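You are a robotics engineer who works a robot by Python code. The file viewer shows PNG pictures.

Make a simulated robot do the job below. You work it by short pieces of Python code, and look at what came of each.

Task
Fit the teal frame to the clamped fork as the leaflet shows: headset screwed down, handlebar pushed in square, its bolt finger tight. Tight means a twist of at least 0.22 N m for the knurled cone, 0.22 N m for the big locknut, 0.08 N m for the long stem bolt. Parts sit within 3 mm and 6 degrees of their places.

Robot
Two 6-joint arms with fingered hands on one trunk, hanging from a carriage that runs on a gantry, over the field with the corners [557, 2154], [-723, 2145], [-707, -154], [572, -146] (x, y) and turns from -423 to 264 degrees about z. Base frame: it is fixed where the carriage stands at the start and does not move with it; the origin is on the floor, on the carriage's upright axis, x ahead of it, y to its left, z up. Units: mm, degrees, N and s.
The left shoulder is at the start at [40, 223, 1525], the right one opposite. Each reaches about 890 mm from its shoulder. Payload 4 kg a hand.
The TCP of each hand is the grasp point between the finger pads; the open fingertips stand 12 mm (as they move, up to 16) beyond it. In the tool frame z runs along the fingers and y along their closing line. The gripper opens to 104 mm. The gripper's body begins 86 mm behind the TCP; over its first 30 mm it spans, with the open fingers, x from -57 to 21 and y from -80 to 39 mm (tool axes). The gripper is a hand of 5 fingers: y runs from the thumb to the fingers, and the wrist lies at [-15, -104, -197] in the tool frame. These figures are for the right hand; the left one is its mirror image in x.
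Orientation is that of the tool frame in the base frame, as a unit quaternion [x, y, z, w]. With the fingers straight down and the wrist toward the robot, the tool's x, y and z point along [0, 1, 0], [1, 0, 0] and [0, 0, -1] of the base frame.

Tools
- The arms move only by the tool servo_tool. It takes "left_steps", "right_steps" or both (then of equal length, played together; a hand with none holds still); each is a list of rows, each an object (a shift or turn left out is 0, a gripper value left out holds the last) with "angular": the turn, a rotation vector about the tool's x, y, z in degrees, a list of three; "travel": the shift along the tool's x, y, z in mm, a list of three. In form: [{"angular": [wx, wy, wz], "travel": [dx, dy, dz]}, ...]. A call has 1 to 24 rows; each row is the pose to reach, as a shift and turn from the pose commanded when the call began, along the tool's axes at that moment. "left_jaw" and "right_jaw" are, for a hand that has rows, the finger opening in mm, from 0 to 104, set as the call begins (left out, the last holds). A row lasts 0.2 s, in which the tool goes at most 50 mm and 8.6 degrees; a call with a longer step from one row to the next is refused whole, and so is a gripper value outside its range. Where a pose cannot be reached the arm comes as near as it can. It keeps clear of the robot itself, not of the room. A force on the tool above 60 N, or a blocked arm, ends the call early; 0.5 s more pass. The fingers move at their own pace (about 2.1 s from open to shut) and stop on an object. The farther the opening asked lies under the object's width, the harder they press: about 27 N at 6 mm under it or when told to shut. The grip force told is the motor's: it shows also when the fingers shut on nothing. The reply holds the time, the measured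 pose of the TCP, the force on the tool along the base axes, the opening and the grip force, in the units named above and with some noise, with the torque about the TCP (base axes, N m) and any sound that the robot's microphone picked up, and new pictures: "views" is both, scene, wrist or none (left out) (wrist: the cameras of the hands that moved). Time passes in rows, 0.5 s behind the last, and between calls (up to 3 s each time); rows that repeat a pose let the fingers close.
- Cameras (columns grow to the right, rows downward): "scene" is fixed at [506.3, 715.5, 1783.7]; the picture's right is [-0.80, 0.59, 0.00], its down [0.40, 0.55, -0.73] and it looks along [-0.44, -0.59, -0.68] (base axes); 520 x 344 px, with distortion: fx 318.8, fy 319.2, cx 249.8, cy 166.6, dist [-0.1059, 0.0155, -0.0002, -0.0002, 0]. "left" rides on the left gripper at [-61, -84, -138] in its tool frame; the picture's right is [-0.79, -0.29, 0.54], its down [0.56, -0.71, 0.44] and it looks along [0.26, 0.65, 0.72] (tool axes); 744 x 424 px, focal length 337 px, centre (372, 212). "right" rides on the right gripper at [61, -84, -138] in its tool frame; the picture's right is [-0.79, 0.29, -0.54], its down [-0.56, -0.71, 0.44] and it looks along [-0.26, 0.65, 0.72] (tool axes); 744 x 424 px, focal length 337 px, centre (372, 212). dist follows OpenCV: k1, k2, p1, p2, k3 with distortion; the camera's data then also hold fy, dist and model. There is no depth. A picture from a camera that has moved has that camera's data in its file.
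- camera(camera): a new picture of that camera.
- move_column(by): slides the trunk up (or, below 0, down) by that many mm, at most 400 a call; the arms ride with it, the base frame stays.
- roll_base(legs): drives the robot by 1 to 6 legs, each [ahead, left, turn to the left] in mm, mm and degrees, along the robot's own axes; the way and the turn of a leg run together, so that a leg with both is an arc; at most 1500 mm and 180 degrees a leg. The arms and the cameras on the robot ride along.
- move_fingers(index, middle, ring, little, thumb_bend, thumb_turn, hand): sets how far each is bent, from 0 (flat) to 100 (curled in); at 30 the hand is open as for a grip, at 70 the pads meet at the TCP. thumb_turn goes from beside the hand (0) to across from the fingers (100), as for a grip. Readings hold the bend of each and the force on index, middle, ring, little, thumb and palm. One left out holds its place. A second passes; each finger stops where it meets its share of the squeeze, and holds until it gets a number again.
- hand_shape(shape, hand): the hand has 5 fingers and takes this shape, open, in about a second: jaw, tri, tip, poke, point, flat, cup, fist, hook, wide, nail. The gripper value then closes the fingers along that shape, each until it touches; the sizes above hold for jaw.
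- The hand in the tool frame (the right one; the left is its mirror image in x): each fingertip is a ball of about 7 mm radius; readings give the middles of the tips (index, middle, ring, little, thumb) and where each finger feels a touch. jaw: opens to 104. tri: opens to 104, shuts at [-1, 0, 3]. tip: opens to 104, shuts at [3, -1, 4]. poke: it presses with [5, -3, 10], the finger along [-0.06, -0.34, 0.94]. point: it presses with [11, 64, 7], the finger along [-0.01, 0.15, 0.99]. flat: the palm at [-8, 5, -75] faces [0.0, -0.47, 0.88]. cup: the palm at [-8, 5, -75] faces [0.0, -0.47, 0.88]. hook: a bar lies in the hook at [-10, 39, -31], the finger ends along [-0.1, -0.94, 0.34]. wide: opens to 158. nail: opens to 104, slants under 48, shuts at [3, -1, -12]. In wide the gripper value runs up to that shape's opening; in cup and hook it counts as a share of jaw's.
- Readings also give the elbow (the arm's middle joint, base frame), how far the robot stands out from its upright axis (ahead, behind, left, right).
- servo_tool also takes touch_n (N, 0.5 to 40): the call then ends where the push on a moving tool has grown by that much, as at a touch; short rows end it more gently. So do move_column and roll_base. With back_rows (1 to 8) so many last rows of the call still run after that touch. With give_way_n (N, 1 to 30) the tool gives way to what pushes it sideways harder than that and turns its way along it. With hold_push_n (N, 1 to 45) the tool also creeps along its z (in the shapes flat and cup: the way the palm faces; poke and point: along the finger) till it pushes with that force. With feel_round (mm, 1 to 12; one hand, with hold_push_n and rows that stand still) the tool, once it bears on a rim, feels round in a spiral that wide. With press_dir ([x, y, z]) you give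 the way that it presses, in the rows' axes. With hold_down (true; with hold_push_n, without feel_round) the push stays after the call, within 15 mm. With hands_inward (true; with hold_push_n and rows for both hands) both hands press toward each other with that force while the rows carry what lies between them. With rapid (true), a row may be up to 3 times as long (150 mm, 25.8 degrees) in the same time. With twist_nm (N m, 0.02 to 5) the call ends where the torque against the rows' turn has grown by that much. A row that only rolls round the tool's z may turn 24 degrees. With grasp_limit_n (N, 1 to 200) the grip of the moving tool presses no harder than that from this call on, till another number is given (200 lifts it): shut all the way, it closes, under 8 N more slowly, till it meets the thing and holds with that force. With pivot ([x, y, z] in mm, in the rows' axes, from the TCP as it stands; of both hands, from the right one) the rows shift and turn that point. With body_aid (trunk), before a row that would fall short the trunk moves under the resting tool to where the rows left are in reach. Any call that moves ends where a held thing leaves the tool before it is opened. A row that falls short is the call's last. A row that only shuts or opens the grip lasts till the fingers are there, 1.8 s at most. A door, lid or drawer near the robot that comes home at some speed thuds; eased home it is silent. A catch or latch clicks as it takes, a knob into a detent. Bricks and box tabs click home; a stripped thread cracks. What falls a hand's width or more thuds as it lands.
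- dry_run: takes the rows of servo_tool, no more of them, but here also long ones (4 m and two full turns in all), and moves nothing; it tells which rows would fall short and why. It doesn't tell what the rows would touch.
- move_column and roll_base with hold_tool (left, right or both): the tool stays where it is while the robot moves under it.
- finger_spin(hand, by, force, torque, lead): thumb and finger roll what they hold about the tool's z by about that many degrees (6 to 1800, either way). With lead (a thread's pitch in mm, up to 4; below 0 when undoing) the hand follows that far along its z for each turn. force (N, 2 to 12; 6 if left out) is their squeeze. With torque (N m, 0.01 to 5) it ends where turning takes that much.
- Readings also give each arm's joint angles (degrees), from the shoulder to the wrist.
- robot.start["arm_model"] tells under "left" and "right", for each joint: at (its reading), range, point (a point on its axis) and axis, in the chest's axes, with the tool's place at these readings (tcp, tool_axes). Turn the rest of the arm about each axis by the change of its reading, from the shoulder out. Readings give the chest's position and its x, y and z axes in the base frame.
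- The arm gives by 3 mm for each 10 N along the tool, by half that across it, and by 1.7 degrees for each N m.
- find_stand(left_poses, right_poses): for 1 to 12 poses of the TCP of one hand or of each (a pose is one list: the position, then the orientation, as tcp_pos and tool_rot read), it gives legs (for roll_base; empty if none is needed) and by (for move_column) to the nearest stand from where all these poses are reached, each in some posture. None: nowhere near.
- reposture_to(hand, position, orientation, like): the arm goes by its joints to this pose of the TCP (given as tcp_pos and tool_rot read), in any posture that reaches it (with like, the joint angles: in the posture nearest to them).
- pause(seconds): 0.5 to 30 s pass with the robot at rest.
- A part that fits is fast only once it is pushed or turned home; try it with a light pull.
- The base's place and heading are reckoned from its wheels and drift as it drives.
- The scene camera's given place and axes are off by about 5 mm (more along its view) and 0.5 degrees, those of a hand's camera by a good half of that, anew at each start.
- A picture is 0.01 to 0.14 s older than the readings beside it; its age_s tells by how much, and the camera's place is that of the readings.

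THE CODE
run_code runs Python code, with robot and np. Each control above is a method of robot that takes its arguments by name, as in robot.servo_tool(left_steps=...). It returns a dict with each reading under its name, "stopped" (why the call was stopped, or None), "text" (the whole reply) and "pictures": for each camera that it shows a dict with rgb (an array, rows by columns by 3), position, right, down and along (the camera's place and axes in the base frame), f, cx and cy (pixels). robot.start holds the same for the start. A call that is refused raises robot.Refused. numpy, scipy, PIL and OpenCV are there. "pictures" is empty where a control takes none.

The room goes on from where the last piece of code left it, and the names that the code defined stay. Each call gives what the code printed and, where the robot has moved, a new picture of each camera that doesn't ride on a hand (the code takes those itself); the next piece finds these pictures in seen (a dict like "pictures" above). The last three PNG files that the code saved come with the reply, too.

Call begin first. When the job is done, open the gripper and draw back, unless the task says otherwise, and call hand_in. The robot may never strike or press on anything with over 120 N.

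Request:
begin()

```text
The code runs in /workdir/runs/start0.
clock: 0.0
left_tcp_pos: [591.6, 425.1, 1112.7]
left_tool_rot: [0.708, 0.707, 0.0, 0.0]
left_ft_force: [0.4, 0.4, 0.2]
left_wrist_torque: [0.0, 0.01, 0.01]
left_finger_gap: 103.7
left_gripper_force: 0.2
left_shape: jaw
left_bend: [30.0, 30.0, 30.0, 30.0, 30.0, 98.0]
left_finger forces: [0.0, 0.0, 0.0, 0.0, 0.1, 0.0]
left_fingertips: [[-11.5, 58.2, 3.2], [10.0, 58.7, 4.4], [31.0, 59.3, -0.3], [54.9, 55.7, -18.0], [0.1, -59.3, 1.9]]
left_joint angles: [22.1, 22.7, 0.0, 85.5, 23.3, -70.9, -1.8]
left_elbow: [187.0, 357.5, 1242.9]
right_tcp_pos: [362.2, -409.9, 1111.6]
right_tool_rot: [0.707, 0.707, 0.0, 0.0]
right_ft_force: [0.0, 0.5, 0.7]
right_wrist_torque: [0.0, -0.01, 0.01]
right_finger_gap: 103.8
right_gripper_force: 0.0
right_shape: jaw
right_bend: [30.0, 30.0, 30.0, 30.0, 30.0, 98.0]
right_finger forces: [0.0, 0.1, 0.0, 0.0, 0.0, 0.0]
right_fingertips: [[10.5, 58.1, 2.5], [-9.4, 59.2, 3.5], [-31.4, 59.3, 0.3], [-54.3, 55.3, -17.9], [0.1, -59.3, 3.1]]
right_joint angles: [-40.1, 65.9, 0.0, 127.4, 17.1, -44.0, 52.9]
right_elbow: [-29.2, -537.0, 1399.7]
trunk travel left (down, up): [-698.0, 102.0]
robot x, y, heading: [3.2, 1.6, -0.1]
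stands out: [668.0, 103.0, 487.0, 618.0]
chest position: [-0.7, -0.4, 1524.8]
chest axes: [[1.0, 0.0, 0.0], [0.0, 1.0, 0.0], [0.0, 0.0, 1.0]]
at 0 s; pictures: scene
```

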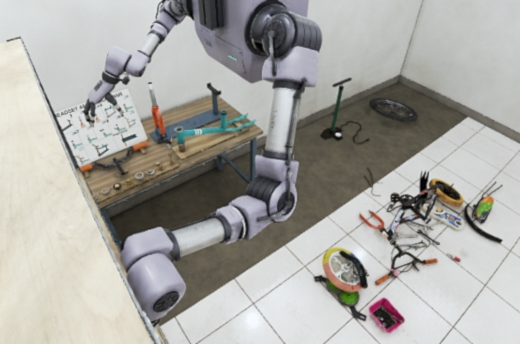

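```python
import pprint, json
from PIL import Image
s=robot.start
print([k for k in s.keys()])
pprint.pprint(s['arm_model'])
print(s['text'][:200])
for c in ['left','right','scene']:
    r=robot.camera(camera=c)
    p=r['pictures'][c]
    print(c,{k:v for k,v in p.items() if k!='rgb'})
    im=Image.fromarray(p['rgb'])
    if c=='scene':
        im=im.crop((40,60,280,220)).resize((1440,960),Image.LANCZOS)
    im.save(c+'.png')
```

```text
['stopped', 'text', 'clock', 'left_tcp_pos', 'left_tool_rot', 'left_ft_force', 'left_wrist_torque', 'left_finger_gap', 'left_gripper_force', 'left_shape', 'left_bend', 'left_finger forces', 'left_fingertips', 'left_joint angles', 'left_elbow', 'right_tcp_pos', 'right_tool_rot', 'right_ft_force', 'right_wrist_torque', 'right_finger_gap', 'right_gripper_force', 'right_shape', 'right_bend', 'right_finger forces', 'right_fingertips', 'right_joint angles', 'right_elbow', 'trunk travel left (down, up)', 'robot x, y, heading', 'stands out', 'chest position', 'chest axes', 'pictures', 'arm_model']
{'left': {'at': [22.1, 22.74, 0.0, 85.46, 23.3, -70.89, -1.84],
          'axis': [[0.0, -1.0, 0.0],
                   [0.9265, 0.0, 0.3763],
                   [0.0, 0.0, 0.0],
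                   [0.1455, -0.9223, -0.3582],
                   [-0.9511, -0.0306, -0.3074],
                   [0.0258, -0.9995, 0.0197],
                   [-0.6022, 0.0002, 0.7983]],
          'point': [[40.0, 152.4, 0.0],
                    [40.0, 223.0, 0.0],
                    [75.8, 262.9, -88.2],
                    [187.5, 356.0, -282.6],
                    [289.7, 370.7, -278.9],
                    [487.9, 439.7, -215.6],
                    [521.0, 439.7, -259.5]],
          'range': [[-66.0, 170.0],
                    [-23.0, 147.0],
                    [0.0, 0.0],
                    [2.0, 144.0],
                    [-164.0, 164.0],
                    [-115.0, 115.0],
                    [-172.0, 172.0]],
          'slides': [False, False, False, False, False, False, False],
          'tcp': [592.4, 424.6, -412.8],
          'tool_axes': [[-0.0002, 1.0, -0.0004],
                        [1.0, 0.0002, 0.0005],
                        [0.0005, -0.0004, -1.0]]},
 'right': {'at': [-40.05, 65.93, 0.0, 127.38, 17.13, -44.02, 52.89],
           'axis': [[0.0, -1.0, 0.0],
                    [-0.7655, 0.0, 0.6435],
                    [0.0, 0.0, 0.0],
                    [0.5875, -0.4078, 0.6989],
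                    [0.7676, 0.5543, -0.3218],
                    [0.6369, -0.6034, 0.4798],
                    [0.6018, 0.0002, -0.7986]],
           'point': [[40.0, -152.3, 0.0],
                     [40.0, -223.0, 0.0],
                     [12.9, -317.3, -32.2],
                     [-27.1, -537.2, -126.9],
                     [56.5, -504.4, -178.0],
                     [257.5, -425.7, -215.6],
                     [290.6, -425.7, -259.5]],
           'range': [[-66.0, 170.0],
                     [-23.0, 147.0],
                     [0.0, 0.0],
                     [2.0, 144.0],
                     [-164.0, 164.0],
                     [-115.0, 115.0],
                     [-172.0, 172.0]],
           'slides': [False, False, False, False, False, False, False],
           'tcp': [362.0, -410.7, -412.9],
           'tool_axes': [[-0.0001, 1.0, 0.0001],
                         [1.0, 0.0001, 0.0],
                         [0.0, 0.0001, -1.0]]}}
clock: 0.0
left_tcp_pos: [591.6, 425.1, 1112.7]
left_tool_rot: [0.708, 0.707, 0.0, 0.0]
left_ft_force: [0.4, 0.4, 0.2]
left_wrist_torque: [0.0, 0.01, 0.01]
left_finger_gap: 103.7
left_gripper_force: 0
left {'position': array([ 508.4,  363.2, 1249.9]), 'right': array([-0.2878, -0.7888, -0.543 ]), 'down': array([-0.7058,  0.558 , -0.4365]), 'along': array([ 0.6473,  0.2576, -0.7173]), 'f': 336.9, 'cx': 372.0, 'cy': 212.0, 'age_s': 0.042}
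right {'position': array([ 277.6, -348. , 1249. ]), 'right': array([ 0.2898, -0.7881,  0.5429]), 'down': array([-0.7054, -0.5593, -0.4353]), 'along': array([ 0.6468, -0.2569, -0.7181]), 'f': 336.9, 'cx': 372.0, 'cy': 212.0, 'age_s': 0.046}
scene {'position': array([ 506.3,  715.5, 1783.7]), 'right': array([-0.8045,  0.594 ,  0.    ]), 'down': array([ 0.4036,  0.5466, -0.7337]), 'along': array([-0.4358, -0.5902, -0.6794]), 'f': 318.8, 'cx': 249.8, 'cy': 166.6, 'fy': 319.2, 'dist': array([-0.1059,  0.0155, -0.0002, -0.0002,  0.    ]), 'model': 'radial', 'age_s': 0.047}
at 0 s; pictures: left.png, right.png, scene.png
```

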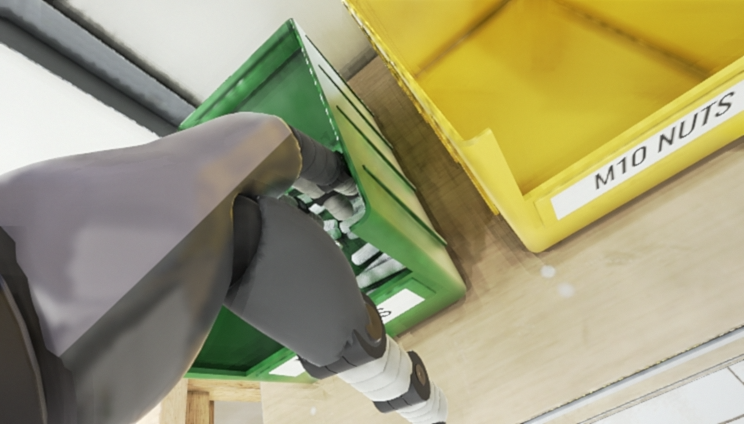

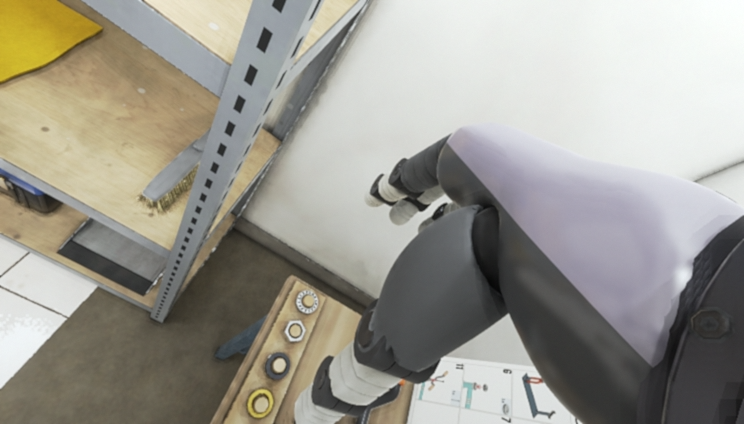

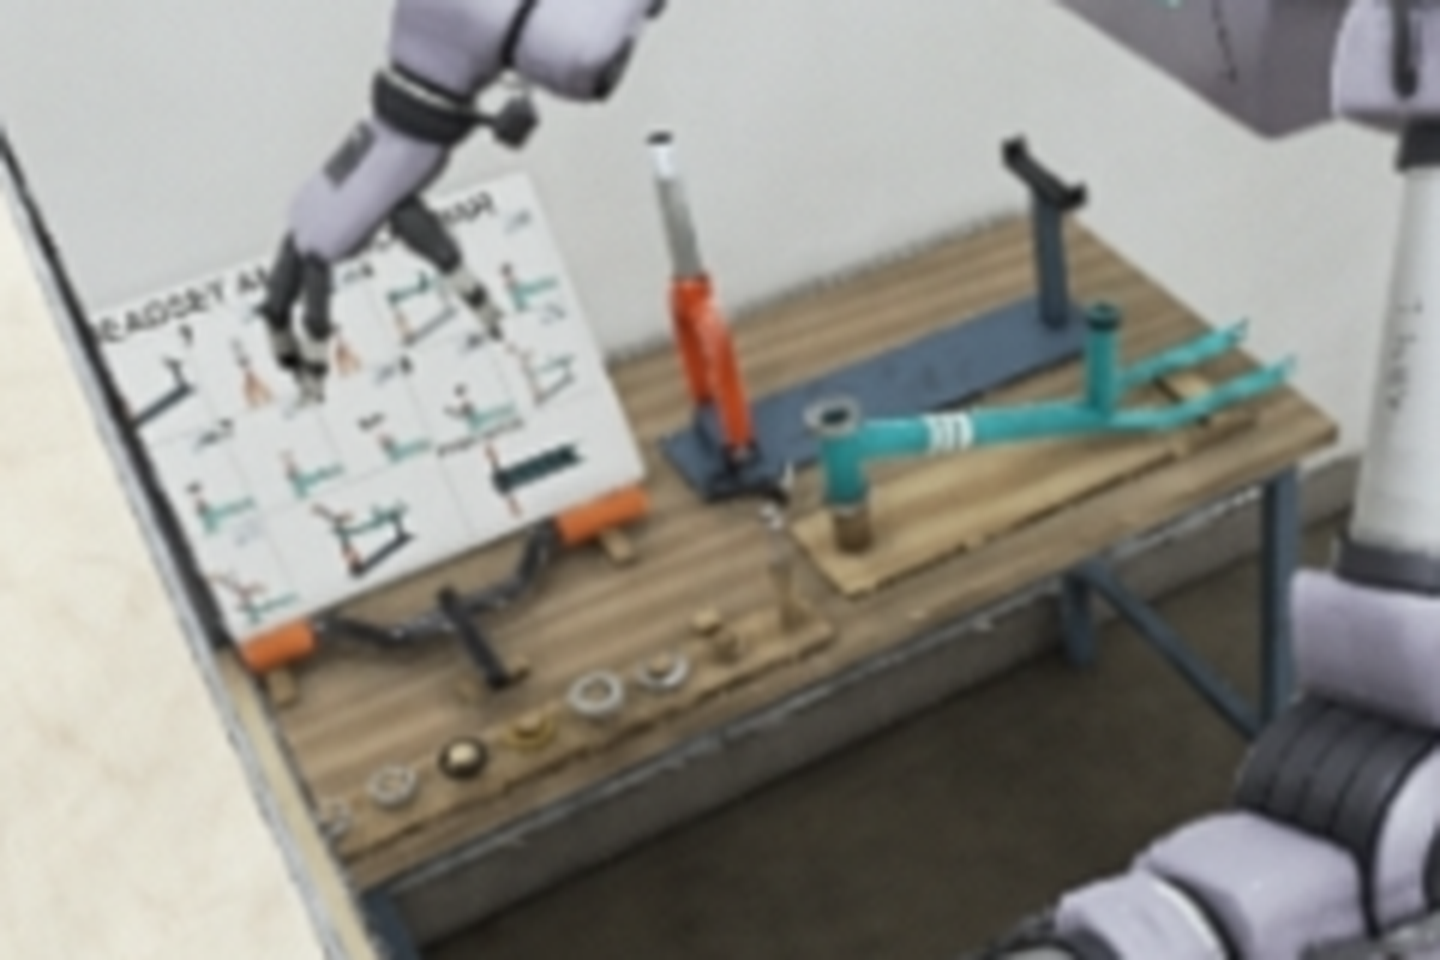

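```python
import cv2
from scipy.spatial.transform import Rotation as Rot
np.set_printoptions(precision=2,suppress=True,linewidth=160)
def ray(p,u,v):
    if 'dist' in p and p.get('dist') is not None:
        K=np.array([[p['f'],0,p['cx']],[0,p.get('fy',p['f']),p['cy']],[0,0,1]])
        x,y=cv2.undistortPoints(np.array([[[u,v]]],float),K,np.array(p['dist'],float))[0,0]
    else:
        x=(u-p['cx'])/p['f']; y=(v-p['cy'])/p['f']
    d=np.array(p['along'])+x*np.array(p['right'])+y*np.array(p['down'])
    return np.array(p['position'],float), d/np.linalg.norm(d)
def onz(p,u,v,z):
    o,d=ray(p,u,v); return o+d*(z-o[2])/d[2]
def tri(obs):
    A=np.zeros((3,3));b=np.zeros(3);rs=[]
    for p,u,v in obs:
        o,d=ray(p,u,v);M=np.eye(3)-np.outer(d,d);A+=M;b+=M@o;rs.append((o,M))
    X=np.linalg.solve(A,b)
    return X,[round(float(np.linalg.norm(M@(X-o))),1) for o,M in rs]
def proj(p,X):
    X=np.atleast_2d(np.array(X,float))-p['position']
    z=X@p['along'];x=X@p['right']/z;y=X@p['down']/z
    if 'dist' in p and p.get('dist') is not None:
        k1,k2,p1,p2,k3=p['dist'];r2=x*x+y*y;s=1+k1*r2+k2*r2**2+k3*r2**3
        x,y=x*s+2*p1*x*y+p2*(r2+2*x*x),y*s+p1*(r2+2*y*y)+2*p2*x*y
    return np.stack([p['cx']+p['f']*x,p['cy']+p.get('fy',p['f'])*y],-1)
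P={}
for c in ['left','right','scene']:
    P[c+'0']=robot.camera(camera=c)['pictures'][c]
sc=lambda u,v:(40+(u+.5)/6-.5,60+(v+.5)/6-.5)
for a,b in [((308,300),(330,820)),((294,330),(392,785)),((278,365),(462,757)),((260,403),(530,735))]:
    print(tri([(P['right0'],*a),(P['scene0'],*sc(*b))]))
```

```text
(array([ 515.3 , -495.95,  698.31]), [2.3, 2.3])
(array([ 460.47, -496.49,  702.47]), [0.4, 0.4])
(array([ 403.98, -497.98,  698.46]), [0.3, 0.3])
(array([ 349.59, -499.91,  689.07]), [1.7, 1.7])
at 0 s; pictures: none, as the robot has not moved
```

```python
S=P['scene0']
for n,(u,v),z in [('bench near right',(1335,428),660),('bench far right',(1030,212),660),('bench near left',(350,880),660),('fork base',(720,450),680),('headtube base',(852,545),670),('rest base',(1055,322),670),('bolt',(790,620),675),('leaflet bl',(240,645),690),('leaflet br',(645,480),690),('bar l',(275,645),710),('bar r',(605,515),710),('stem',(497,680),700),('frame rear',(1270,350),740)]:
    print(n,onz(S,*sc(u,v),z))
R0=P['right0']
for (u,v) in [(158,318),(240,215),(60,262),(200,268)]:
    print(onz(R0,u,v,0))
# shelf top edge in scene
for (u,v) in [(21,38),(100,215),(160,343)]:
    for z in (1400,1500,1600): print((u,v),onz(S,u,v,z))
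```

```text
bench near right [-457.04 -466.91  660.  ]
bench far right [ -432.71 -1004.66   660.  ]
bench near left [ 519.55 -463.38  660.  ]
fork base [  56.08 -771.42  680.  ]
headtube base [  14.77 -578.2   670.  ]
rest base [-327.39 -778.55  670.  ]
bolt [ 108.03 -513.74  675.  ]
leaflet bl [ 518.91 -757.13  690.  ]
leaflet br [ 137.16 -757.87  690.  ]
bar l [ 493.28 -711.47  710.  ]
bar r [ 193.92 -704.61  710.  ]
stem [ 349.12 -565.53  700.  ]
frame rear [-415.86 -519.23  740.  ]
[ 528.23 -277.5     0.  ]
[ 981.78 -285.32    0.  ]
[543.56  30.88   0.  ]
[ 724.02 -286.6     0.  ]
(21, 38) [ 518.81 -655.02 1400.  ]
(21, 38) [ 515.55 -297.83 1500.  ]
(21, 38) [ 512.29   59.35 1600.  ]
(100, 215) [ 513.63  332.79 1400.  ]
(100, 215) [ 511.72  432.53 1500.  ]
(100, 215) [ 509.81  532.27 1600.  ]
(160, 343) [ 517.93  559.08 1400.  ]
(160, 343) [ 514.9   599.85 1500.  ]
(160, 343) [ 511.87  640.61 1600.  ]
at 0 s; pictures: none, as the robot has not moved
```

```python
ST=dict(robot.start)
def upd(r):
    for k,v in r.items():
        if k not in('pictures',): ST[k]=v
    return r
def pose(h):
    return np.array(ST[h+'_tcp_pos'],float), Rot.from_quat(ST[h+'_tool_rot']).as_matrix()
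def brief(r,h=None):
    hs=[h] if h else ['left','right']
    print('t',r.get('clock'),'stopped:',r.get('stopped'))
    for h in hs:
        if h+'_tcp_pos' in r:
            print(' ',h,r[h+'_tcp_pos'],r[h+'_tool_rot'],'F',r[h+'_ft_force'],'T',r[h+'_wrist_torque'],'gap',r[h+'_finger_gap'],'gf',r[h+'_gripper_force'],'ff',r[h+'_finger forces'],'J',r[h+'_joint angles'])
def snap(c,name=None,save=True,scale=1):
    r=robot.camera(camera=c);p=r['pictures'][c]
    if name:
        P[name]=p
        if save:
            im=Image.fromarray(p['rgb'])
            if scale!=1: im=im.resize((int(im.width*scale),int(im.height*scale)),Image.LANCZOS)
            im.save(name+'.png')
    return p
r=upd(robot.servo_tool(left_steps=[{'travel':[0,-12,0]},{'travel':[0,-25,0]}],touch_n=3))
print(r['text'])
snap('left','l1')
```

```text
clock: 1.4
left_tcp_pos: [567.8, 426.4, 1113.0]
left_tool_rot: [0.708, 0.707, 0.001, 0.001]
left_ft_force: [0.5, -0.3, -0.8]
left_wrist_torque: [0.02, 0.01, 0.03]
left_finger_gap: 103.7
left_gripper_force: 0.0
left_shape: jaw
left_bend: [30.0, 30.0, 30.0, 30.0, 30.0, 98.0]
left_finger forces: [0.0, 0.1, 0.0, 0.0, 0.0, 0.0]
left_fingertips: [[-11.5, 58.2, 3.2], [10.0, 58.7, 4.4], [31.0, 59.3, -0.3], [54.9, 55.7, -18.0], [0.1, -59.3, 1.9]]
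left_joint angles: [17.3, 25.0, 0.0, 91.6, 24.8, -71.6, 0.7]
left_elbow: [162.8, 367.1, 1233.8]
right_tcp_pos: [362.2, -409.8, 1111.6]
right_tool_rot: [0.707, 0.707, 0.0, 0.0]
right_ft_force: [0.2, 0.9, 0.6]
right_wrist_torque: [0.0, -0.01, 0.02]
right_finger_gap: 103.8
right_gripper_force: 0.0
right_shape: jaw
right_bend: [30.0, 30.0, 30.0, 30.0, 30.0, 98.0]
right_finger forces: [0.1, 0.0, 0.0, 0.0, 0.0, 0.0]
right_fingertips: [[10.5, 58.1, 2.5], [-9.4, 59.2, 3.5], [-31.4, 59.3, 0.3], [-54.3, 55.3, -17.9], [0.1, -59.3, 3.1]]
right_joint angles: [-40.0, 65.9, 0.0, 127.4, 17.1, -44.0, 52.9]
right_elbow: [-29.2, -537.0, 1399.7]
left joints allow a turn about the tool's z of: [90.0, -140.0]
trunk travel left (down, up): [-698.0, 102.0]
robot x, y, heading: [3.2, 1.6, -0.1]
stands out: [644.0, 103.0, 488.0, 618.0]
chest position: [-0.7, -0.4, 1524.8]
chest axes: [[1.0, 0.0, -0.0001], [0.0, 1.0, 0.0001], [0.0001, -0.0001, 1.0]]
at 1 s; pictures: scene, l1.png
```

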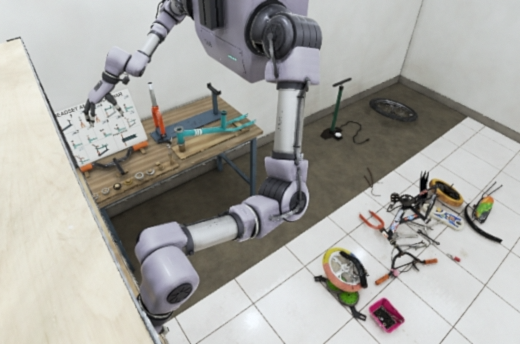

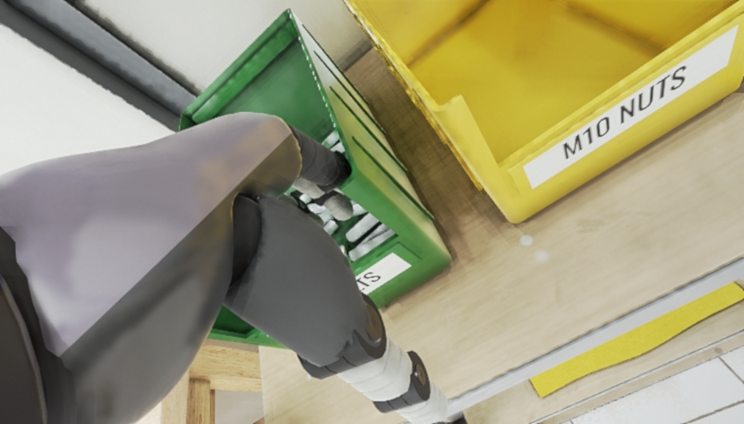

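```python
for a,b in [((467,292),(451,260)),((535,252),(515,223)),((548,271),(526,240)),((292,18),(289,8)),((423,298),(411,265)),((490,129),(461,95))]:
    print(tri([(P['left0'],*a),(P['l1'],*b)]))
```

```text
(array([ 588.78,  397.28, 1053.51]), [0.3, 0.3])
(array([ 595.12,  351.46, 1038.98]), [0.1, 0.1])
(array([ 582.3 ,  352.19, 1036.66]), [0.2, 0.2])
(array([ 802.04,  395.9 , 1161.87]), [0.4, 0.4])
(array([ 593.4 ,  419.48, 1067.07]), [0.0, 0.0])
(array([ 590.4 ,  345.61, 1158.82]), [0.2, 0.2])
at 1 s; pictures: none, as the robot has not moved
```

```python
r=upd(robot.servo_tool(left_steps=[{'travel':[0,0,-12]},{'travel':[0,0,-25]},{'travel':[0,-25,-28]},{'travel':[0,-50,-30]},{'travel':[0,-75,-30]}],touch_n=3))
brief(r,'left')
snap('left','l2')
```

```text
t 5.8 stopped: None
  left [489.9, 423.9, 1141.2] [0.708, 0.707, 0.001, 0.001] F [0.3, -0.3, 0.3] T [0.01, 0.0, 0.07] gap 103.8 gf 0.0 ff [0.1, 0.0, 0.0, 0.1, 0.0, 0.0] J [1.7, 37.1, 0.0, 111.8, 31.0, -72.9, 13.6]
at 6 s; pictures: scene, l2.png
```

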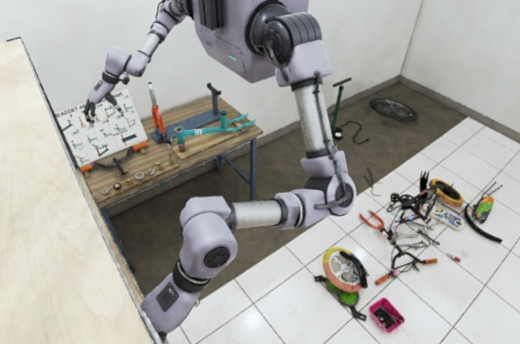

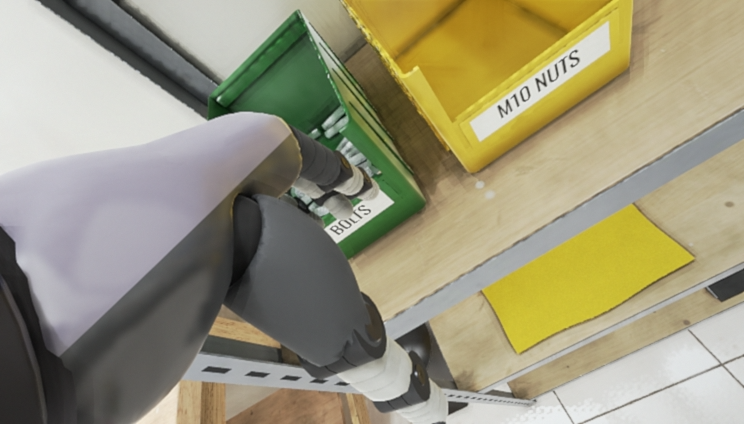

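```python
from scipy.optimize import least_squares
AM=robot.start['arm_model']
def fk_chest(h,q,full=False):
    m=AM[h];R=np.eye(3);t=np.zeros(3);pts=[]
    for i in range(7):
        a=np.array(m['axis'][i],float);p=np.array(m['point'][i],float)
        pts.append(R@p+t)
        if np.linalg.norm(a)<.5: continue
        Ri=Rot.from_rotvec(a/np.linalg.norm(a)*np.radians(q[i]-m['at'][i])).as_matrix()
        t=R@(p-Ri@p)+t;R=R@Ri
    pos=R@np.array(m['tcp'])+t;Rt=R@np.array(m['tool_axes']).T
    return (pos,Rt,np.array(pts)) if full else (pos,Rt)
def chest():
    return np.array(ST['chest position'],float),np.array(ST['chest axes'],float).T
def fk(h,q,ch=None,full=False):
    c,C=ch or chest()
    o=fk_chest(h,q,True)
    return (C@o[0]+c,C@o[1],o[2]@C.T+c) if full else (C@o[0]+c,C@o[1])
IDX=[0,1,3,4,5,6]
def ik(h,pos,R,q0=None,ch=None):
    q0=np.array(ST[h+'_joint angles'] if q0 is None else q0,float)
    rg=np.array(AM[h]['range'])[IDX]
    def f(x):
        q=np.zeros(7);q[IDX]=x
        p,Rt=fk(h,q,ch)
        return np.r_[p-pos,Rot.from_matrix(Rt@R.T).as_rotvec()*300]
    s=least_squares(f,np.clip(q0[IDX],rg[:,0]+.5,rg[:,1]-.5),bounds=(rg[:,0],rg[:,1]),max_nfev=60)
    q=np.zeros(7);q[IDX]=s.x
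    return q,float(np.linalg.norm(s.fun))
for h in ('left','right'):
    print(fk(h,ST[h+'_joint angles'])[0],ST[h+'_tcp_pos'])
def rows_to(h,pos=None,R=None,step=35,astep=7,n=None,frm=None):
    p0,R0=frm or pose(h)
    pos=p0 if pos is None else np.array(pos,float);R=R0 if R is None else R
    d=R0.T@(pos-p0);w=np.degrees(Rot.from_matrix(R0.T@R).as_rotvec())
    if n is None: n=int(max(1,np.ceil(np.linalg.norm(d)/step),np.ceil(np.linalg.norm(w)/astep)))
    return [{'travel':(d*k/n).tolist(),'angular':(w*k/n).tolist()} for k in range(1,n+1)]
def goto(h,pos=None,R=None,step=35,astep=7,jaw=None,quiet=False,**kw):
    p0,R0=pose(h)
    pos=p0 if pos is None else np.array(pos,float);R=R0 if R is None else R
    for it in range(12):
        rows=rows_to(h,pos,R,step,astep)
        a={h+'_steps':rows[:24]}
        if jaw is not None: a[h+'_jaw']=jaw
        r=upd(robot.servo_tool(**a,**kw))
        if r['stopped'] or len(rows)<=24: break
    if not quiet or r['stopped']: brief(r,h)
    extra=[l for l in r['text'].split('\n') if not any(l.startswith(s) for s in ('clock','left_','right_','trunk','robot x','stands','chest','left joints','right joints'))]
    if extra: print('   >>',extra)
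    return r
r=goto('left',[340,424,1141],step=25)
snap('left','l3')
```

```text
[ 489.46  423.96 1140.75] [489.9, 423.9, 1141.2]
[ 361.38 -410.58 1112.02] [362.1, -409.8, 1111.5]
t 7.4 stopped: None
  left [393.1, 422.7, 1139.4] [0.707, 0.707, 0.0, 0.0] F [-0.8, -0.1, 0.1] T [-0.02, 0.02, 0.04] gap 103.9 gf 0.0 ff [0.0, 0.1, 0.1, 0.1, 0.1, 0.1] J [-37.8, 75.4, 0.0, 126.0, 22.3, -42.2, 58.1]
   >> ["left hand out of reach, approached as far as the arm can: row 5 (row 5: the arm can't take that pose from this posture; short by 25.0 mm and 0.0 degrees)"]
at 7 s; pictures: scene, l3.png
```

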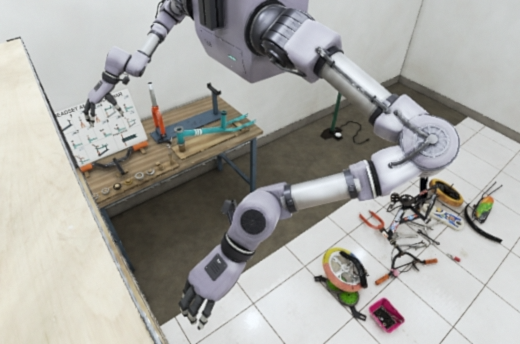

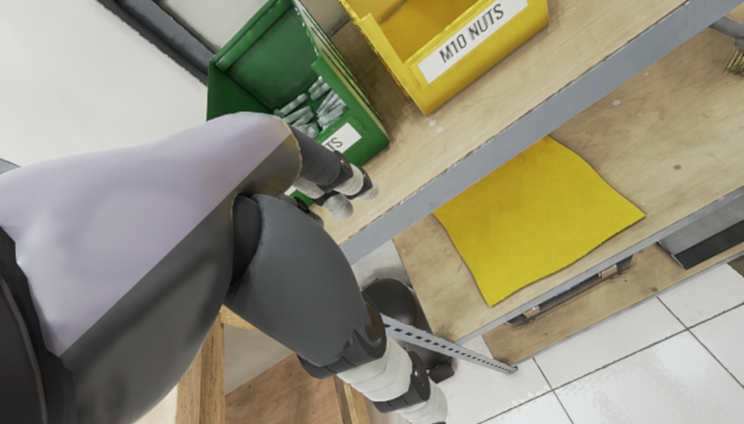

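```python
r=upd(robot.roll_base(legs=[[-230,0,0],[0,0,-90]]))
print(r['text'])
snap('left','l4');snap('right','r4')
```

```text
clock: 12.9
left_tcp_pos: [166.2, -417.0, 1141.1]
left_tool_rot: [1.0, -0.03, 0.001, -0.001]
left_ft_force: [0.3, 0.7, -0.7]
left_wrist_torque: [0.02, 0.0, 0.01]
left_finger_gap: 103.9
left_gripper_force: 0.1
left_shape: jaw
left_bend: [30.0, 30.0, 30.0, 30.0, 30.0, 98.0]
left_finger forces: [0.1, 0.1, 0.0, 0.1, 0.0, 0.0]
left_fingertips: [[-11.5, 58.2, 3.2], [10.0, 58.7, 4.4], [31.0, 59.3, -0.3], [54.9, 55.7, -18.0], [0.1, -59.3, 1.9]]
left_joint angles: [-37.7, 75.4, 0.0, 126.0, 22.4, -42.4, 57.9]
left_elbow: [320.6, -45.4, 1436.7]
right_tcp_pos: [-662.7, -335.5, 1111.7]
right_tool_rot: [1.0, -0.031, -0.001, 0.0]
right_ft_force: [-0.6, 0.2, 1.0]
right_wrist_torque: [0.0, -0.03, -0.04]
right_finger_gap: 103.9
right_gripper_force: 0.1
right_shape: jaw
right_bend: [30.0, 30.0, 30.0, 30.0, 30.0, 98.0]
right_finger forces: [0.0, 0.1, 0.0, 0.0, 0.0, 0.0]
right_fingertips: [[10.5, 58.1, 2.5], [-9.4, 59.2, 3.5], [-31.4, 59.3, 0.3], [-54.3, 55.3, -17.9], [0.1, -59.3, 3.1]]
right_joint angles: [-40.2, 66.1, 0.0, 127.4, 17.0, -43.8, 53.2]
right_elbow: [-768.6, 59.9, 1398.3]
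trunk travel left (down, up): [-698.0, 102.0]
robot x, y, heading: [-234.6, 1.8, -93.6]
stands out: [469.0, 103.0, 633.0, 618.0]
chest position: [-230.7, 1.4, 1524.2]
chest axes: [[-0.0605, -0.9982, 0.0], [0.9982, -0.0605, -0.0001], [0.0001, 0.0, 1.0]]
at 13 s; pictures: scene, l4.png, r4.png
```

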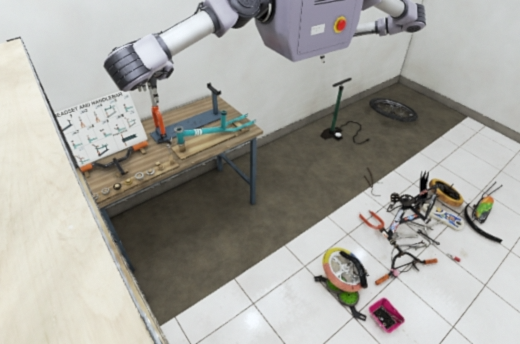

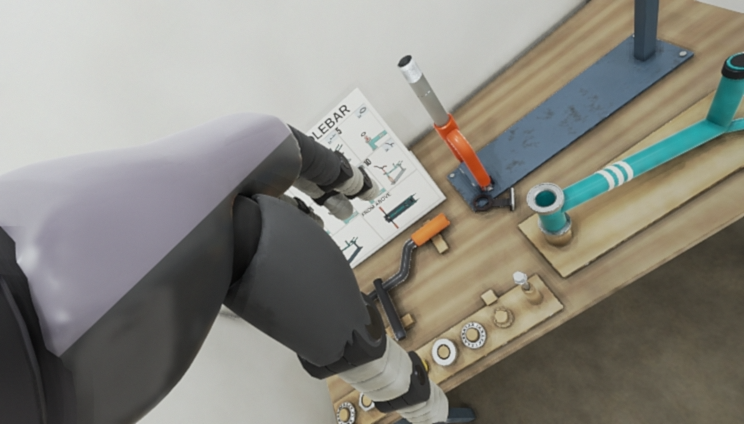

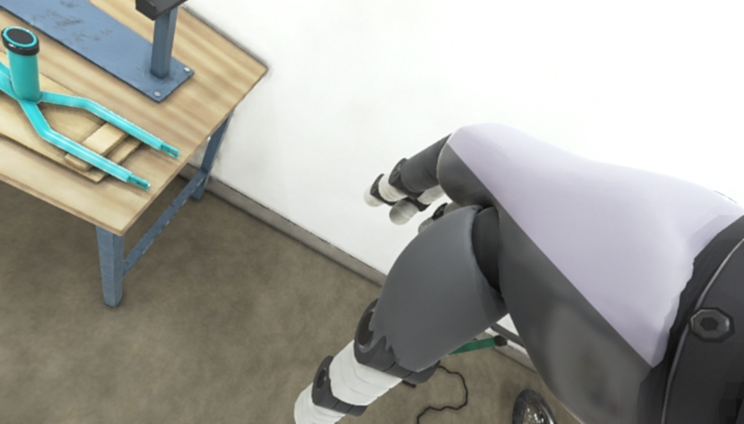

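```python
L=P['l4']
for n,a,b in [('fork top',(405,61),(660,138)),('crown',(444,124),(688,283)),('head top',(545,197),(835,415)),('seat top',(735,62),(1102,315)),('bolt top',(519,277),(770,512)),('leaf tr',(357,87),(528,173)),('leaf br',(446,199),(645,480)),('ring1',(473,334),(660,668)),('ring2',(444,351),(595,692)),('stem end',(400,336),(497,680))]:
    print(n,tri([(L,*a),(S,*sc(*b))]))
def zoom(p,box,k,name,grid=None):
    x0,y0,x1,y1=box
    im=cv2.resize(p['rgb'][y0:y1,x0:x1],None,fx=k,fy=k,interpolation=cv2.INTER_CUBIC)
    if grid:
        for x in range((x0//grid+1)*grid,x1,grid):
            X=int((x-x0+.5)*k);cv2.line(im,(X,0),(X,8),(255,0,0),1);cv2.putText(im,str(x),(X-12,20),0,.4,(255,0,0),1)
        for y in range((y0//grid+1)*grid,y1,grid):
            Y=int((y-y0+.5)*k);cv2.line(im,(0,Y),(8,Y),(255,0,0),1);cv2.putText(im,str(y),(10,Y+4),0,.4,(255,0,0),1)
    Image.fromarray(im).save(name+'.png')
zoom(L,(320,0,744,424),3,'z1',20)
```

```text
fork top (array([  56.12, -738.66, 1025.01]), [1.1, 1.1])
crown (array([  53.55, -759.81,  872.35]), [0.3, 0.3])
head top (array([  12.91, -572.88,  817.5 ]), [2.2, 2.2])
seat top (array([-270.95, -589.28,  797.88]), [1.7, 1.7])
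bolt top (array([ 108.74, -505.43,  801.07]), [1.3, 1.3])
leaf tr (array([ 130.4 , -912.27,  942.48]), [0.5, 0.5])
leaf br (array([ 130.85, -781.88,  671.93]), [0.3, 0.3])
ring1 (array([ 227.93, -509.71,  688.01]), [0.9, 0.9])
ring2 (array([ 285.3 , -509.51,  693.11]), [0.8, 0.8])
stem end (array([ 348.21, -572.96,  693.72]), [0.0, 0.0])
at 13 s; pictures: z1.png
```

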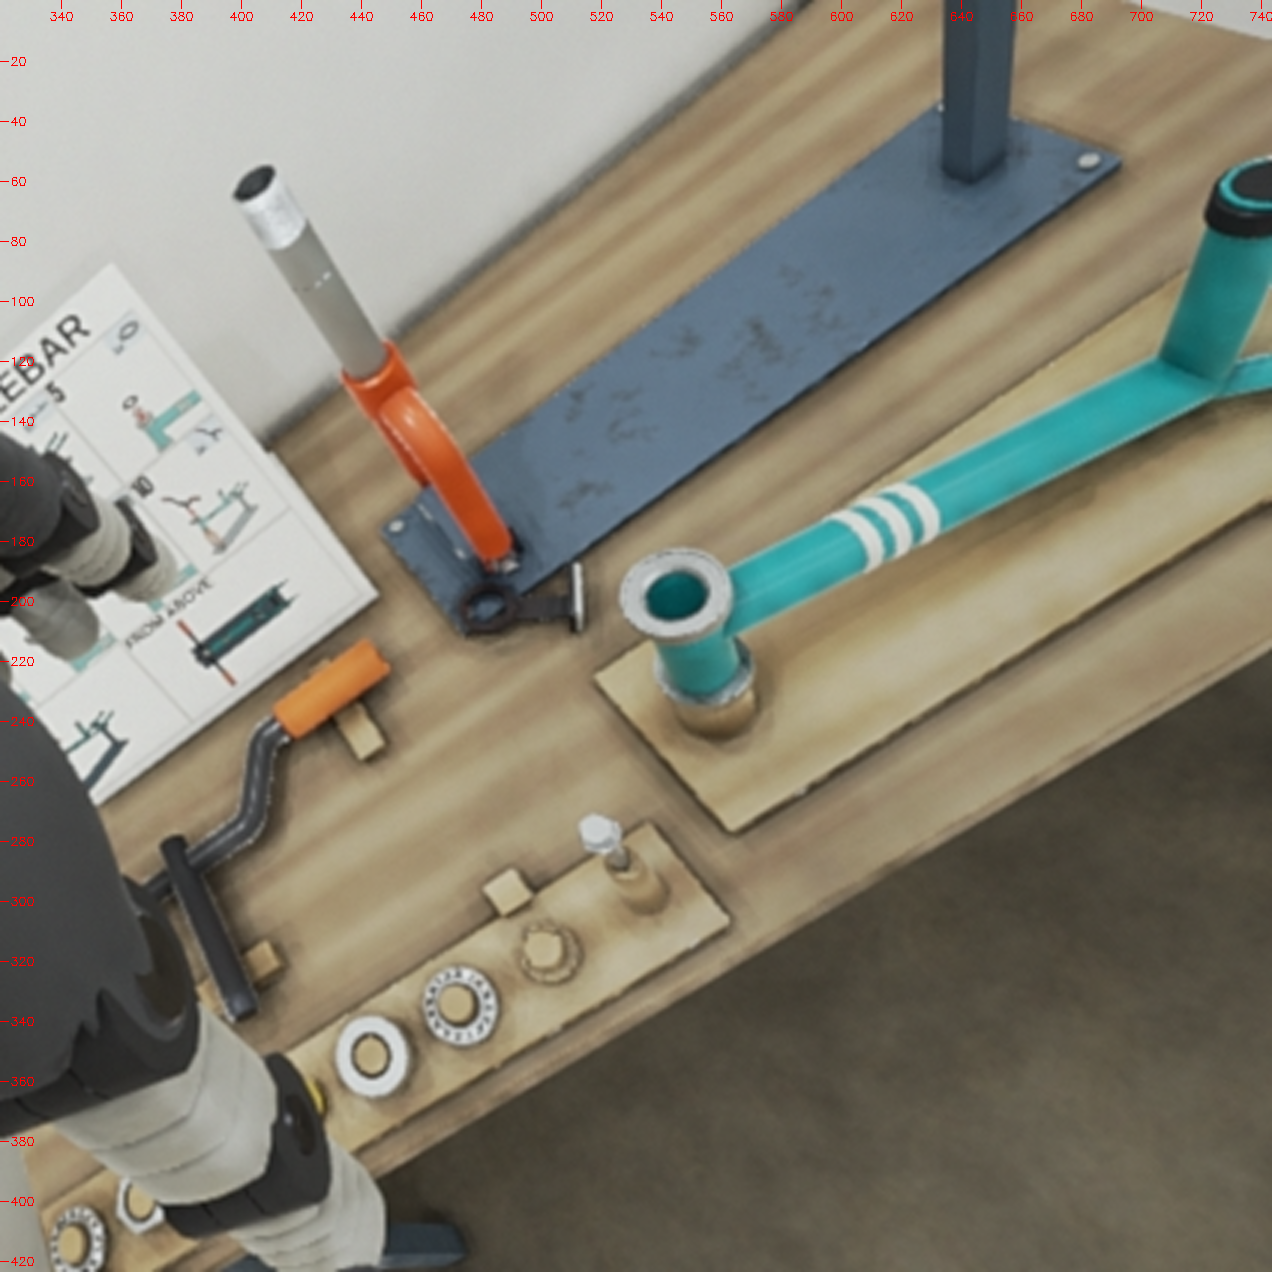

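```python
CAM={'left':dict(p=np.array([-61,-84,-138.]),A=np.array([[-0.79,-0.29,0.54],[0.56,-0.71,0.44],[0.26,0.65,0.72]])),
     'right':dict(p=np.array([61,-84,-138.]),A=np.array([[-0.79,0.29,-0.54],[-0.56,-0.71,0.44],[-0.26,0.65,0.72]]))}
for h in CAM:
    U,_,V=np.linalg.svd(CAM[h]['A']);CAM[h]['A']=U@V
def mkchest(x,y,z,hd):
    return np.array([x,y,z],float),Rot.from_euler('z',hd,degrees=True).as_matrix()
def unit(v): v=np.array(v,float);return v/np.linalg.norm(v)
def boxd(X,lo,hi):
    X=np.atleast_2d(X);d=np.maximum(np.maximum(np.array(lo)-X,X-np.array(hi)),0);return np.linalg.norm(d,axis=1)
def segd(X,a,b):
    X=np.atleast_2d(X);a=np.array(a,float);b=np.array(b,float);t=np.clip((X-a)@(b-a)/((b-a)@(b-a)),0,1);return np.linalg.norm(X-a-t[:,None]*(b-a),axis=1)
def leafd(X):
    X=np.atleast_2d(X);o=np.array([125,-780,665.]);e=np.array([[1,0,0],unit([0,-130,270]),unit([0,270,130])]);Y=(X-o)@e.T
    return boxd(Y,[0,0,-30],[400,310,0])
OBS={'shelf':lambda X:boxd(X,[512,-292,0],[1000,800,1520]),
     'bench':lambda X:boxd(X,[-465,-1010,0],[560,-460,668]),
     'wall':lambda X:boxd(X,[-3000,-3000,0],[3000,-1030,3000]),
     'leaf':leafd,
     'fork':lambda X:np.minimum(segd(X,[55,-750,870],[56,-745,1020])-15,boxd(X,[40,-810,660],[72,-700,875])),
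     'frame':lambda X:np.minimum(np.minimum(segd(X,[13,-575,700],[13,-575,815])-27,segd(X,[13,-575,780],[-420,-590,700])-25),segd(X,[-271,-589,720],[-271,-589,800])-22),
     'bolt':lambda X:segd(X,[108,-505,670],[108,-505,801])-10,
     'rest':lambda X:boxd(X,[-345,-830,660],[-305,-700,860]),
     'bar':lambda X:boxd(X,[160,-740,660],[530,-560,730])}
def spheres(h,q,ch=None,hand=True):
    pos,R,pts=fk(h,q,ch,True)
    sx=-1 if h=='left' else 1
    C=[];r=[];nm=[]
    for a,b,ra,rb,n in [(pts[1],pts[3],70,75,'upper'),(pts[3],pts[5],70,62,'fore')]:
        for t in np.linspace(0,1,7): C.append(a+(b-a)*t);r.append(ra+(rb-ra)*t if t in(0,1) else 55);nm.append(n)
    C.append(pts[6]);r.append(55);nm.append('wrist')
    T=[([-15,-85,-172],50,'wrist'),([61,-84,-138],28,'cam'),([-15,-45,-125],45,'palm'),([-18,-5,-90],42,'palm')]
    if hand: T+=[([-18,35,-55],40,'fing'),([0,58,-5],22,'fing'),([-40,58,-10],24,'fing'),([0,-55,-50],22,'thumb'),([0,-60,-3],14,'thumb')]
    for c,ra,n in T:
        C.append(pos+R@(np.array(c)*[sx,1,1]));r.append(ra);nm.append(n)
    return np.array(C),np.array(r),nm
def clear(h,q,ch=None,skip=(),hand=True):
    C,r,nm=spheres(h,q,ch,hand);best=(1e9,'','')
    for k,f in OBS.items():
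        if k in skip: continue
        d=f(C)-r;i=int(np.argmin(d))
        if d[i]<best[0]: best=(round(float(d[i])),k,nm[i])
    return best
def viewpose(h,cam,target,px,roll):
    c=CAM[h];dt=unit(c['A'].T@np.array([(px[0]-372)/337,(px[1]-212)/337,1]))
    dw=unit(np.array(target,float)-cam)
    Rr,_=Rot.align_vectors([dw,[0,0,-1]],[dt,[0,0,1]],weights=[1e6,1])
    R=Rot.from_rotvec(dw*np.radians(roll)).as_matrix()@Rr.as_matrix()
    return np.array(cam,float)-R@c['p'],R
def margin(h,q):
    rg=np.array(AM[h]['range'])[IDX];return float(np.min(np.minimum(q[IDX]-rg[:,0],rg[:,1]-q[IDX])))
print(clear('left',ST['left_joint angles']),clear('right',ST['right_joint angles']))
ch=mkchest(-80,-140,1400,-90)
for tx in (230,420):
  for roll in range(-90,91,30):
    T=np.array([tx,-847,807.]);cam=T+300*unit([-0.2,0.8,0.55])
    p,R=viewpose('left',cam,T,(560,200),roll)
    q,e=ik('left',p,R,[20,20,0,80,20,-60,0],ch)
    print(tx,roll,p,q,round(e,1),clear('left',q,ch))
```

```text
(113, 'shelf', 'upper') (474, 'bench', 'fing')
230 -90 [ 170.31 -681.1   818.51] [  1.4   -7.44   0.    69.51 -39.68 -34.57 148.83] 0.0 (10, 'bar', 'fing')
230 -60 [ 215.57 -671.46  820.94] [  0.13  -2.58   0.    69.97 -47.13 -33.4  129.24] 0.0 (35, 'bar', 'fing')
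230 -30 [ 256.46 -675.91  842.29] [  0.04   1.94   0.    71.75 -52.5  -31.36 107.07] 0.0 (87, 'bar', 'fing')
230 0 [ 282.03 -693.26  876.82] [  1.33   4.9    0.    74.17 -54.79 -28.08  80.64] 0.0 (110, 'bar', 'thumb')
230 30 [ 285.42 -718.86  915.3 ] [  3.85   5.03   0.    76.75 -51.74 -24.03  46.99] 0.0 (113, 'leaf', 'fing')
230 60 [ 265.72 -745.86  947.4 ] [  6.92   1.6    0.    79.73 -39.4  -21.7    1.83] 0.0 (98, 'leaf', 'fing')
230 90 [ 228.22 -767.01  964.54] [  9.4   -3.75   0.    82.7  -22.27 -24.05 -48.75] 0.0 (68, 'fork', 'fing')
420 -90 [ 360.31 -681.1   818.51] [  3.84  14.24   0.    65.96  -8.31 -30.21 135.44] 0.0 (10, 'bar', 'fing')
420 -60 [ 405.57 -671.46  820.94] [  3.87  18.26   0.    61.3  -19.41 -24.38 119.11] 0.0 (35, 'bar', 'fing')
420 -30 [ 446.46 -675.91  842.29] [  4.8   22.47   0.    58.   -31.75 -18.32 104.33] 0.0 (87, 'bar', 'fing')
420 0 [ 472.03 -693.26  876.82] [  6.45  25.94   0.    56.87 -43.13 -12.62  88.09] 0.0 (110, 'bar', 'thumb')
420 30 [ 475.42 -718.86  915.3 ] [  8.58  26.7    0.    59.52 -40.66  -8.74  55.96] 0.0 (113, 'leaf', 'fing')
420 60 [ 455.72 -745.86  947.4 ] [ 10.46  23.93   0.    69.38  -6.72 -12.87  -9.99] 0.0 (98, 'leaf', 'fing')
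420 90 [ 418.22 -767.01  964.54] [ 11.56  21.18   0.    76.77  13.19 -20.02 -60.57] 0.0 (85, 'leaf', 'fing')
at 13 s; pictures: none, as the robot has not moved
```

```python
def check(h,poses,ch=None,q0=None,skip=(),n=8,verbose=True,frm=None,hand=True):
    q=np.array(ST[h+'_joint angles'] if q0 is None else q0,float)
    p0,R0=frm or (pose(h) if q0 is None else fk(h,q,ch))
    worst=(1e9,);em=0;mm=1e9;dq=0
    for p1,R1 in poses:
        p1=np.array(p1,float);w=Rot.from_matrix(R0.T@R1).as_rotvec()
        N=int(max(2,np.linalg.norm(p1-p0)/40,np.degrees(np.linalg.norm(w))/10))
        for k in range(1,N+1):
            qn,e=ik(h,p0+(p1-p0)*k/N,R0@Rot.from_rotvec(w*k/N).as_matrix(),q,ch)
            dq=max(dq,np.abs(qn-q).max());q=qn
            em=max(em,e);mm=min(mm,margin(h,q));c=clear(h,q,ch,skip,hand)
            if c[0]<worst[0]: worst=c
        p0,R0=p1,R1
    if verbose: print('check',h,'err',round(em,1),'margin',round(mm),'dq',round(dq),'clear',worst,'q',q.round())
    return em,worst,q
def down(yaw):
    # fingers down; tool y (thumb->fingers) points along heading yaw
    y=np.array([np.cos(np.radians(yaw)),np.sin(np.radians(yaw)),0]);z=np.array([0,0,-1.]);return np.column_stack([np.cross(y,z),y,z])
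check('left',[([90,-500,1120],down(-90))])
goto('left',[90,-500,1120],down(-90))
x,y,hd=ST['robot x, y, heading']
def drive(X,Y,H,**kw):
    x,y,hd=ST['robot x, y, heading'];a=np.radians(hd)
    d=np.array([X-x,Y-y]);legs=[]
    if np.linalg.norm(d)>2: legs.append([float(d@[np.cos(a),np.sin(a)]),float(d@[-np.sin(a),np.cos(a)]),0])
    if abs(H-hd)>.5: legs.append([0,0,H-hd])
    r=upd(robot.roll_base(legs=legs,**kw));print('base',r['robot x, y, heading'],r['stopped'],r['chest position']);return r
print(ST['left_elbow'],clear('left',ST['left_joint angles'],mkchest(-80,-140,1525,-90)))
```

```text
check left err 0.0 margin 21 dq 40 clear (180, 'fork', 'fing') q [  2.  18.   0. 116.  13. -80.  11.]
t 14.5 stopped: None
  left [89.8, -500.9, 1118.2] [1.0, 0.0, -0.002, 0.0] F [0.8, -0.3, -0.3] T [-0.04, 0.04, 0.0] gap 103.9 gf 0.1 ff [0.0, 0.0, 0.0, 0.0, 0.0, 0.1] J [2.0, 18.1, 0.0, 115.1, 13.1, -79.5, 11.0]
[93.6, -102.6, 1201.9] (187, 'shelf', 'upper')
at 14 s; pictures: scene
```

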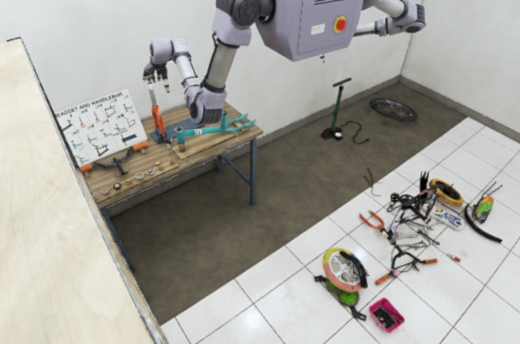

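```python
drive(-80,-135,-90)
r=upd(robot.move_column(by=-125));brief(r);print(r['chest position'],r['chest axes'])
T=np.array([320,-847,807.]);cam=T+330*unit([-0.15,0.8,0.55])
p,R=viewpose('left',cam,T,(570,190),0)
e,w,q=check('left',[(p,R)])
if e<1 and w[0]>40:
    goto('left',p,R)
    snap('left','l5',scale=2)
```

```text
base [-78.0, -132.4, -89.8] None [-72.6, -131.3, 1524.7]
t 18.8 stopped: None
  left [281.4, -610.9, 993.0] [0.999, 0.033, -0.001, 0.0] F [0.1, -0.6, 0.7] T [0.0, 0.02, 0.02] gap 103.9 gf 0.1 ff [0.0, 0.1, 0.1, 0.1, 0.0, 0.1] J [1.8, 18.3, 0.0, 115.3, 13.2, -79.4, 11.1]
  right [-481.1, -495.4, 987.9] [1.0, 0.004, 0.0, 0.0] F [-0.5, 0.3, 0.5] T [0.02, 0.01, 0.01] gap 103.9 gf 0.0 ff [0.0, 0.0, 0.0, 0.1, 0.1, 0.0] J [-39.9, 65.7, 0.0, 127.4, 17.2, -44.2, 52.6]
[-72.1, -132.3, 1400.3] [[0.0053, -1.0, -0.0001], [1.0, 0.0053, 0.0002], [-0.0002, -0.0001, 1.0]]
check left err 0.0 margin 34 dq 26 clear (125, 'bar', 'thumb') q [ -1.  16.   0.  78. -34. -27.  71.]
t 20.4 stopped: None
  left [377.6, -667.5, 889.1] [0.928, 0.297, -0.028, 0.224] F [0.2, -0.1, -0.3] T [0.03, -0.01, -0.01] gap 103.9 gf 0.0 ff [0.0, 0.0, 0.0, 0.0, 0.0, 0.0] J [-0.8, 16.3, 0.0, 78.0, -33.4, -27.2, 70.7]
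at 20 s; pictures: scene, l5.png
```

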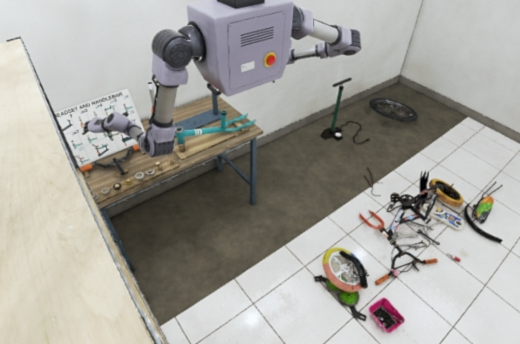

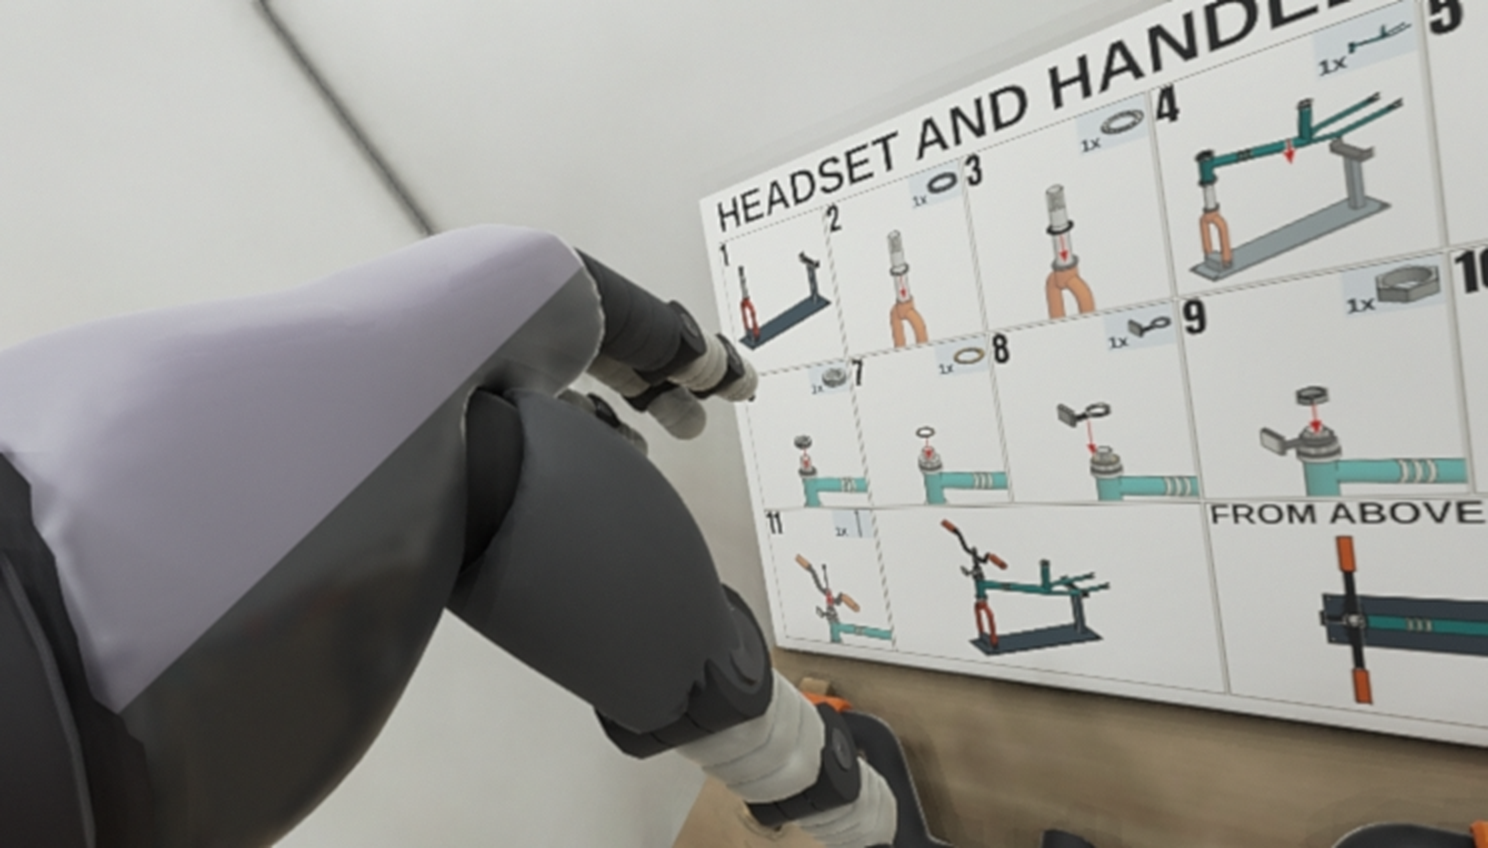

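```python
def snapn(c,name,n=3):
    ps=[robot.camera(camera=c)['pictures'][c] for _ in range(n)]
    p=dict(ps[0]);p['rgb']=np.mean([x['rgb'].astype(float) for x in ps],0).round().astype(np.uint8)
    for k in('position','right','down','along'): p[k]=np.mean([x[k] for x in ps],0)
    P[name]=p;return p
def rect(p,o,ex,ey,W,H,s,name=None):
    u,v=np.meshgrid(np.arange(int(W*s))/s,np.arange(int(H*s))/s)
    X=np.array(o,float)+u[...,None]*np.array(ex)+v[...,None]*np.array(ey)
    uv=proj(p,X.reshape(-1,3)).reshape(*u.shape,2).astype(np.float32)
    im=cv2.remap(p['rgb'],uv[...,0],uv[...,1],cv2.INTER_CUBIC)
    if name: Image.fromarray(im).save(name+'.png')
    return im
LE=unit([0,130,-270])
def leafpt(x,v): return np.array([x,-912,942.])+LE*v
outs=[]
for i,(tx,v) in enumerate([(420,90),(300,90),(200,100)]):
    T=leafpt(tx,v);cam=T+235*unit([0.05,0.88,0.46])
    p,R=viewpose('left',cam,T,(600,200),0)
    e,w,q=check('left',[(p,R)])
    if e<1 and w[0]>25:
        goto('left',p,R,quiet=True);robot.pause(seconds=.5)
        pp=snapn('left','lf%d'%i)
        rect(pp,leafpt(tx+120,v-85),[-1,0,0],LE,240,200,6,'lf%d'%i)
```

```text
check left err 19.9 margin 5 dq 44 clear (65, 'leaf', 'fing') q [ 40.  24.   0.   7. -16.  20.  51.]
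check left err 15.3 margin 40 dq 34 clear (47, 'leaf', 'fing') q [ 23.  17.   0.  44. -10.  -1.  47.]
check left err 0.0 margin 22 dq 54 clear (48, 'leaf', 'fing') q [  17.   15.    0.   47. -113.   -6.  150.]
at 22 s; pictures: scene, lf2.png
```

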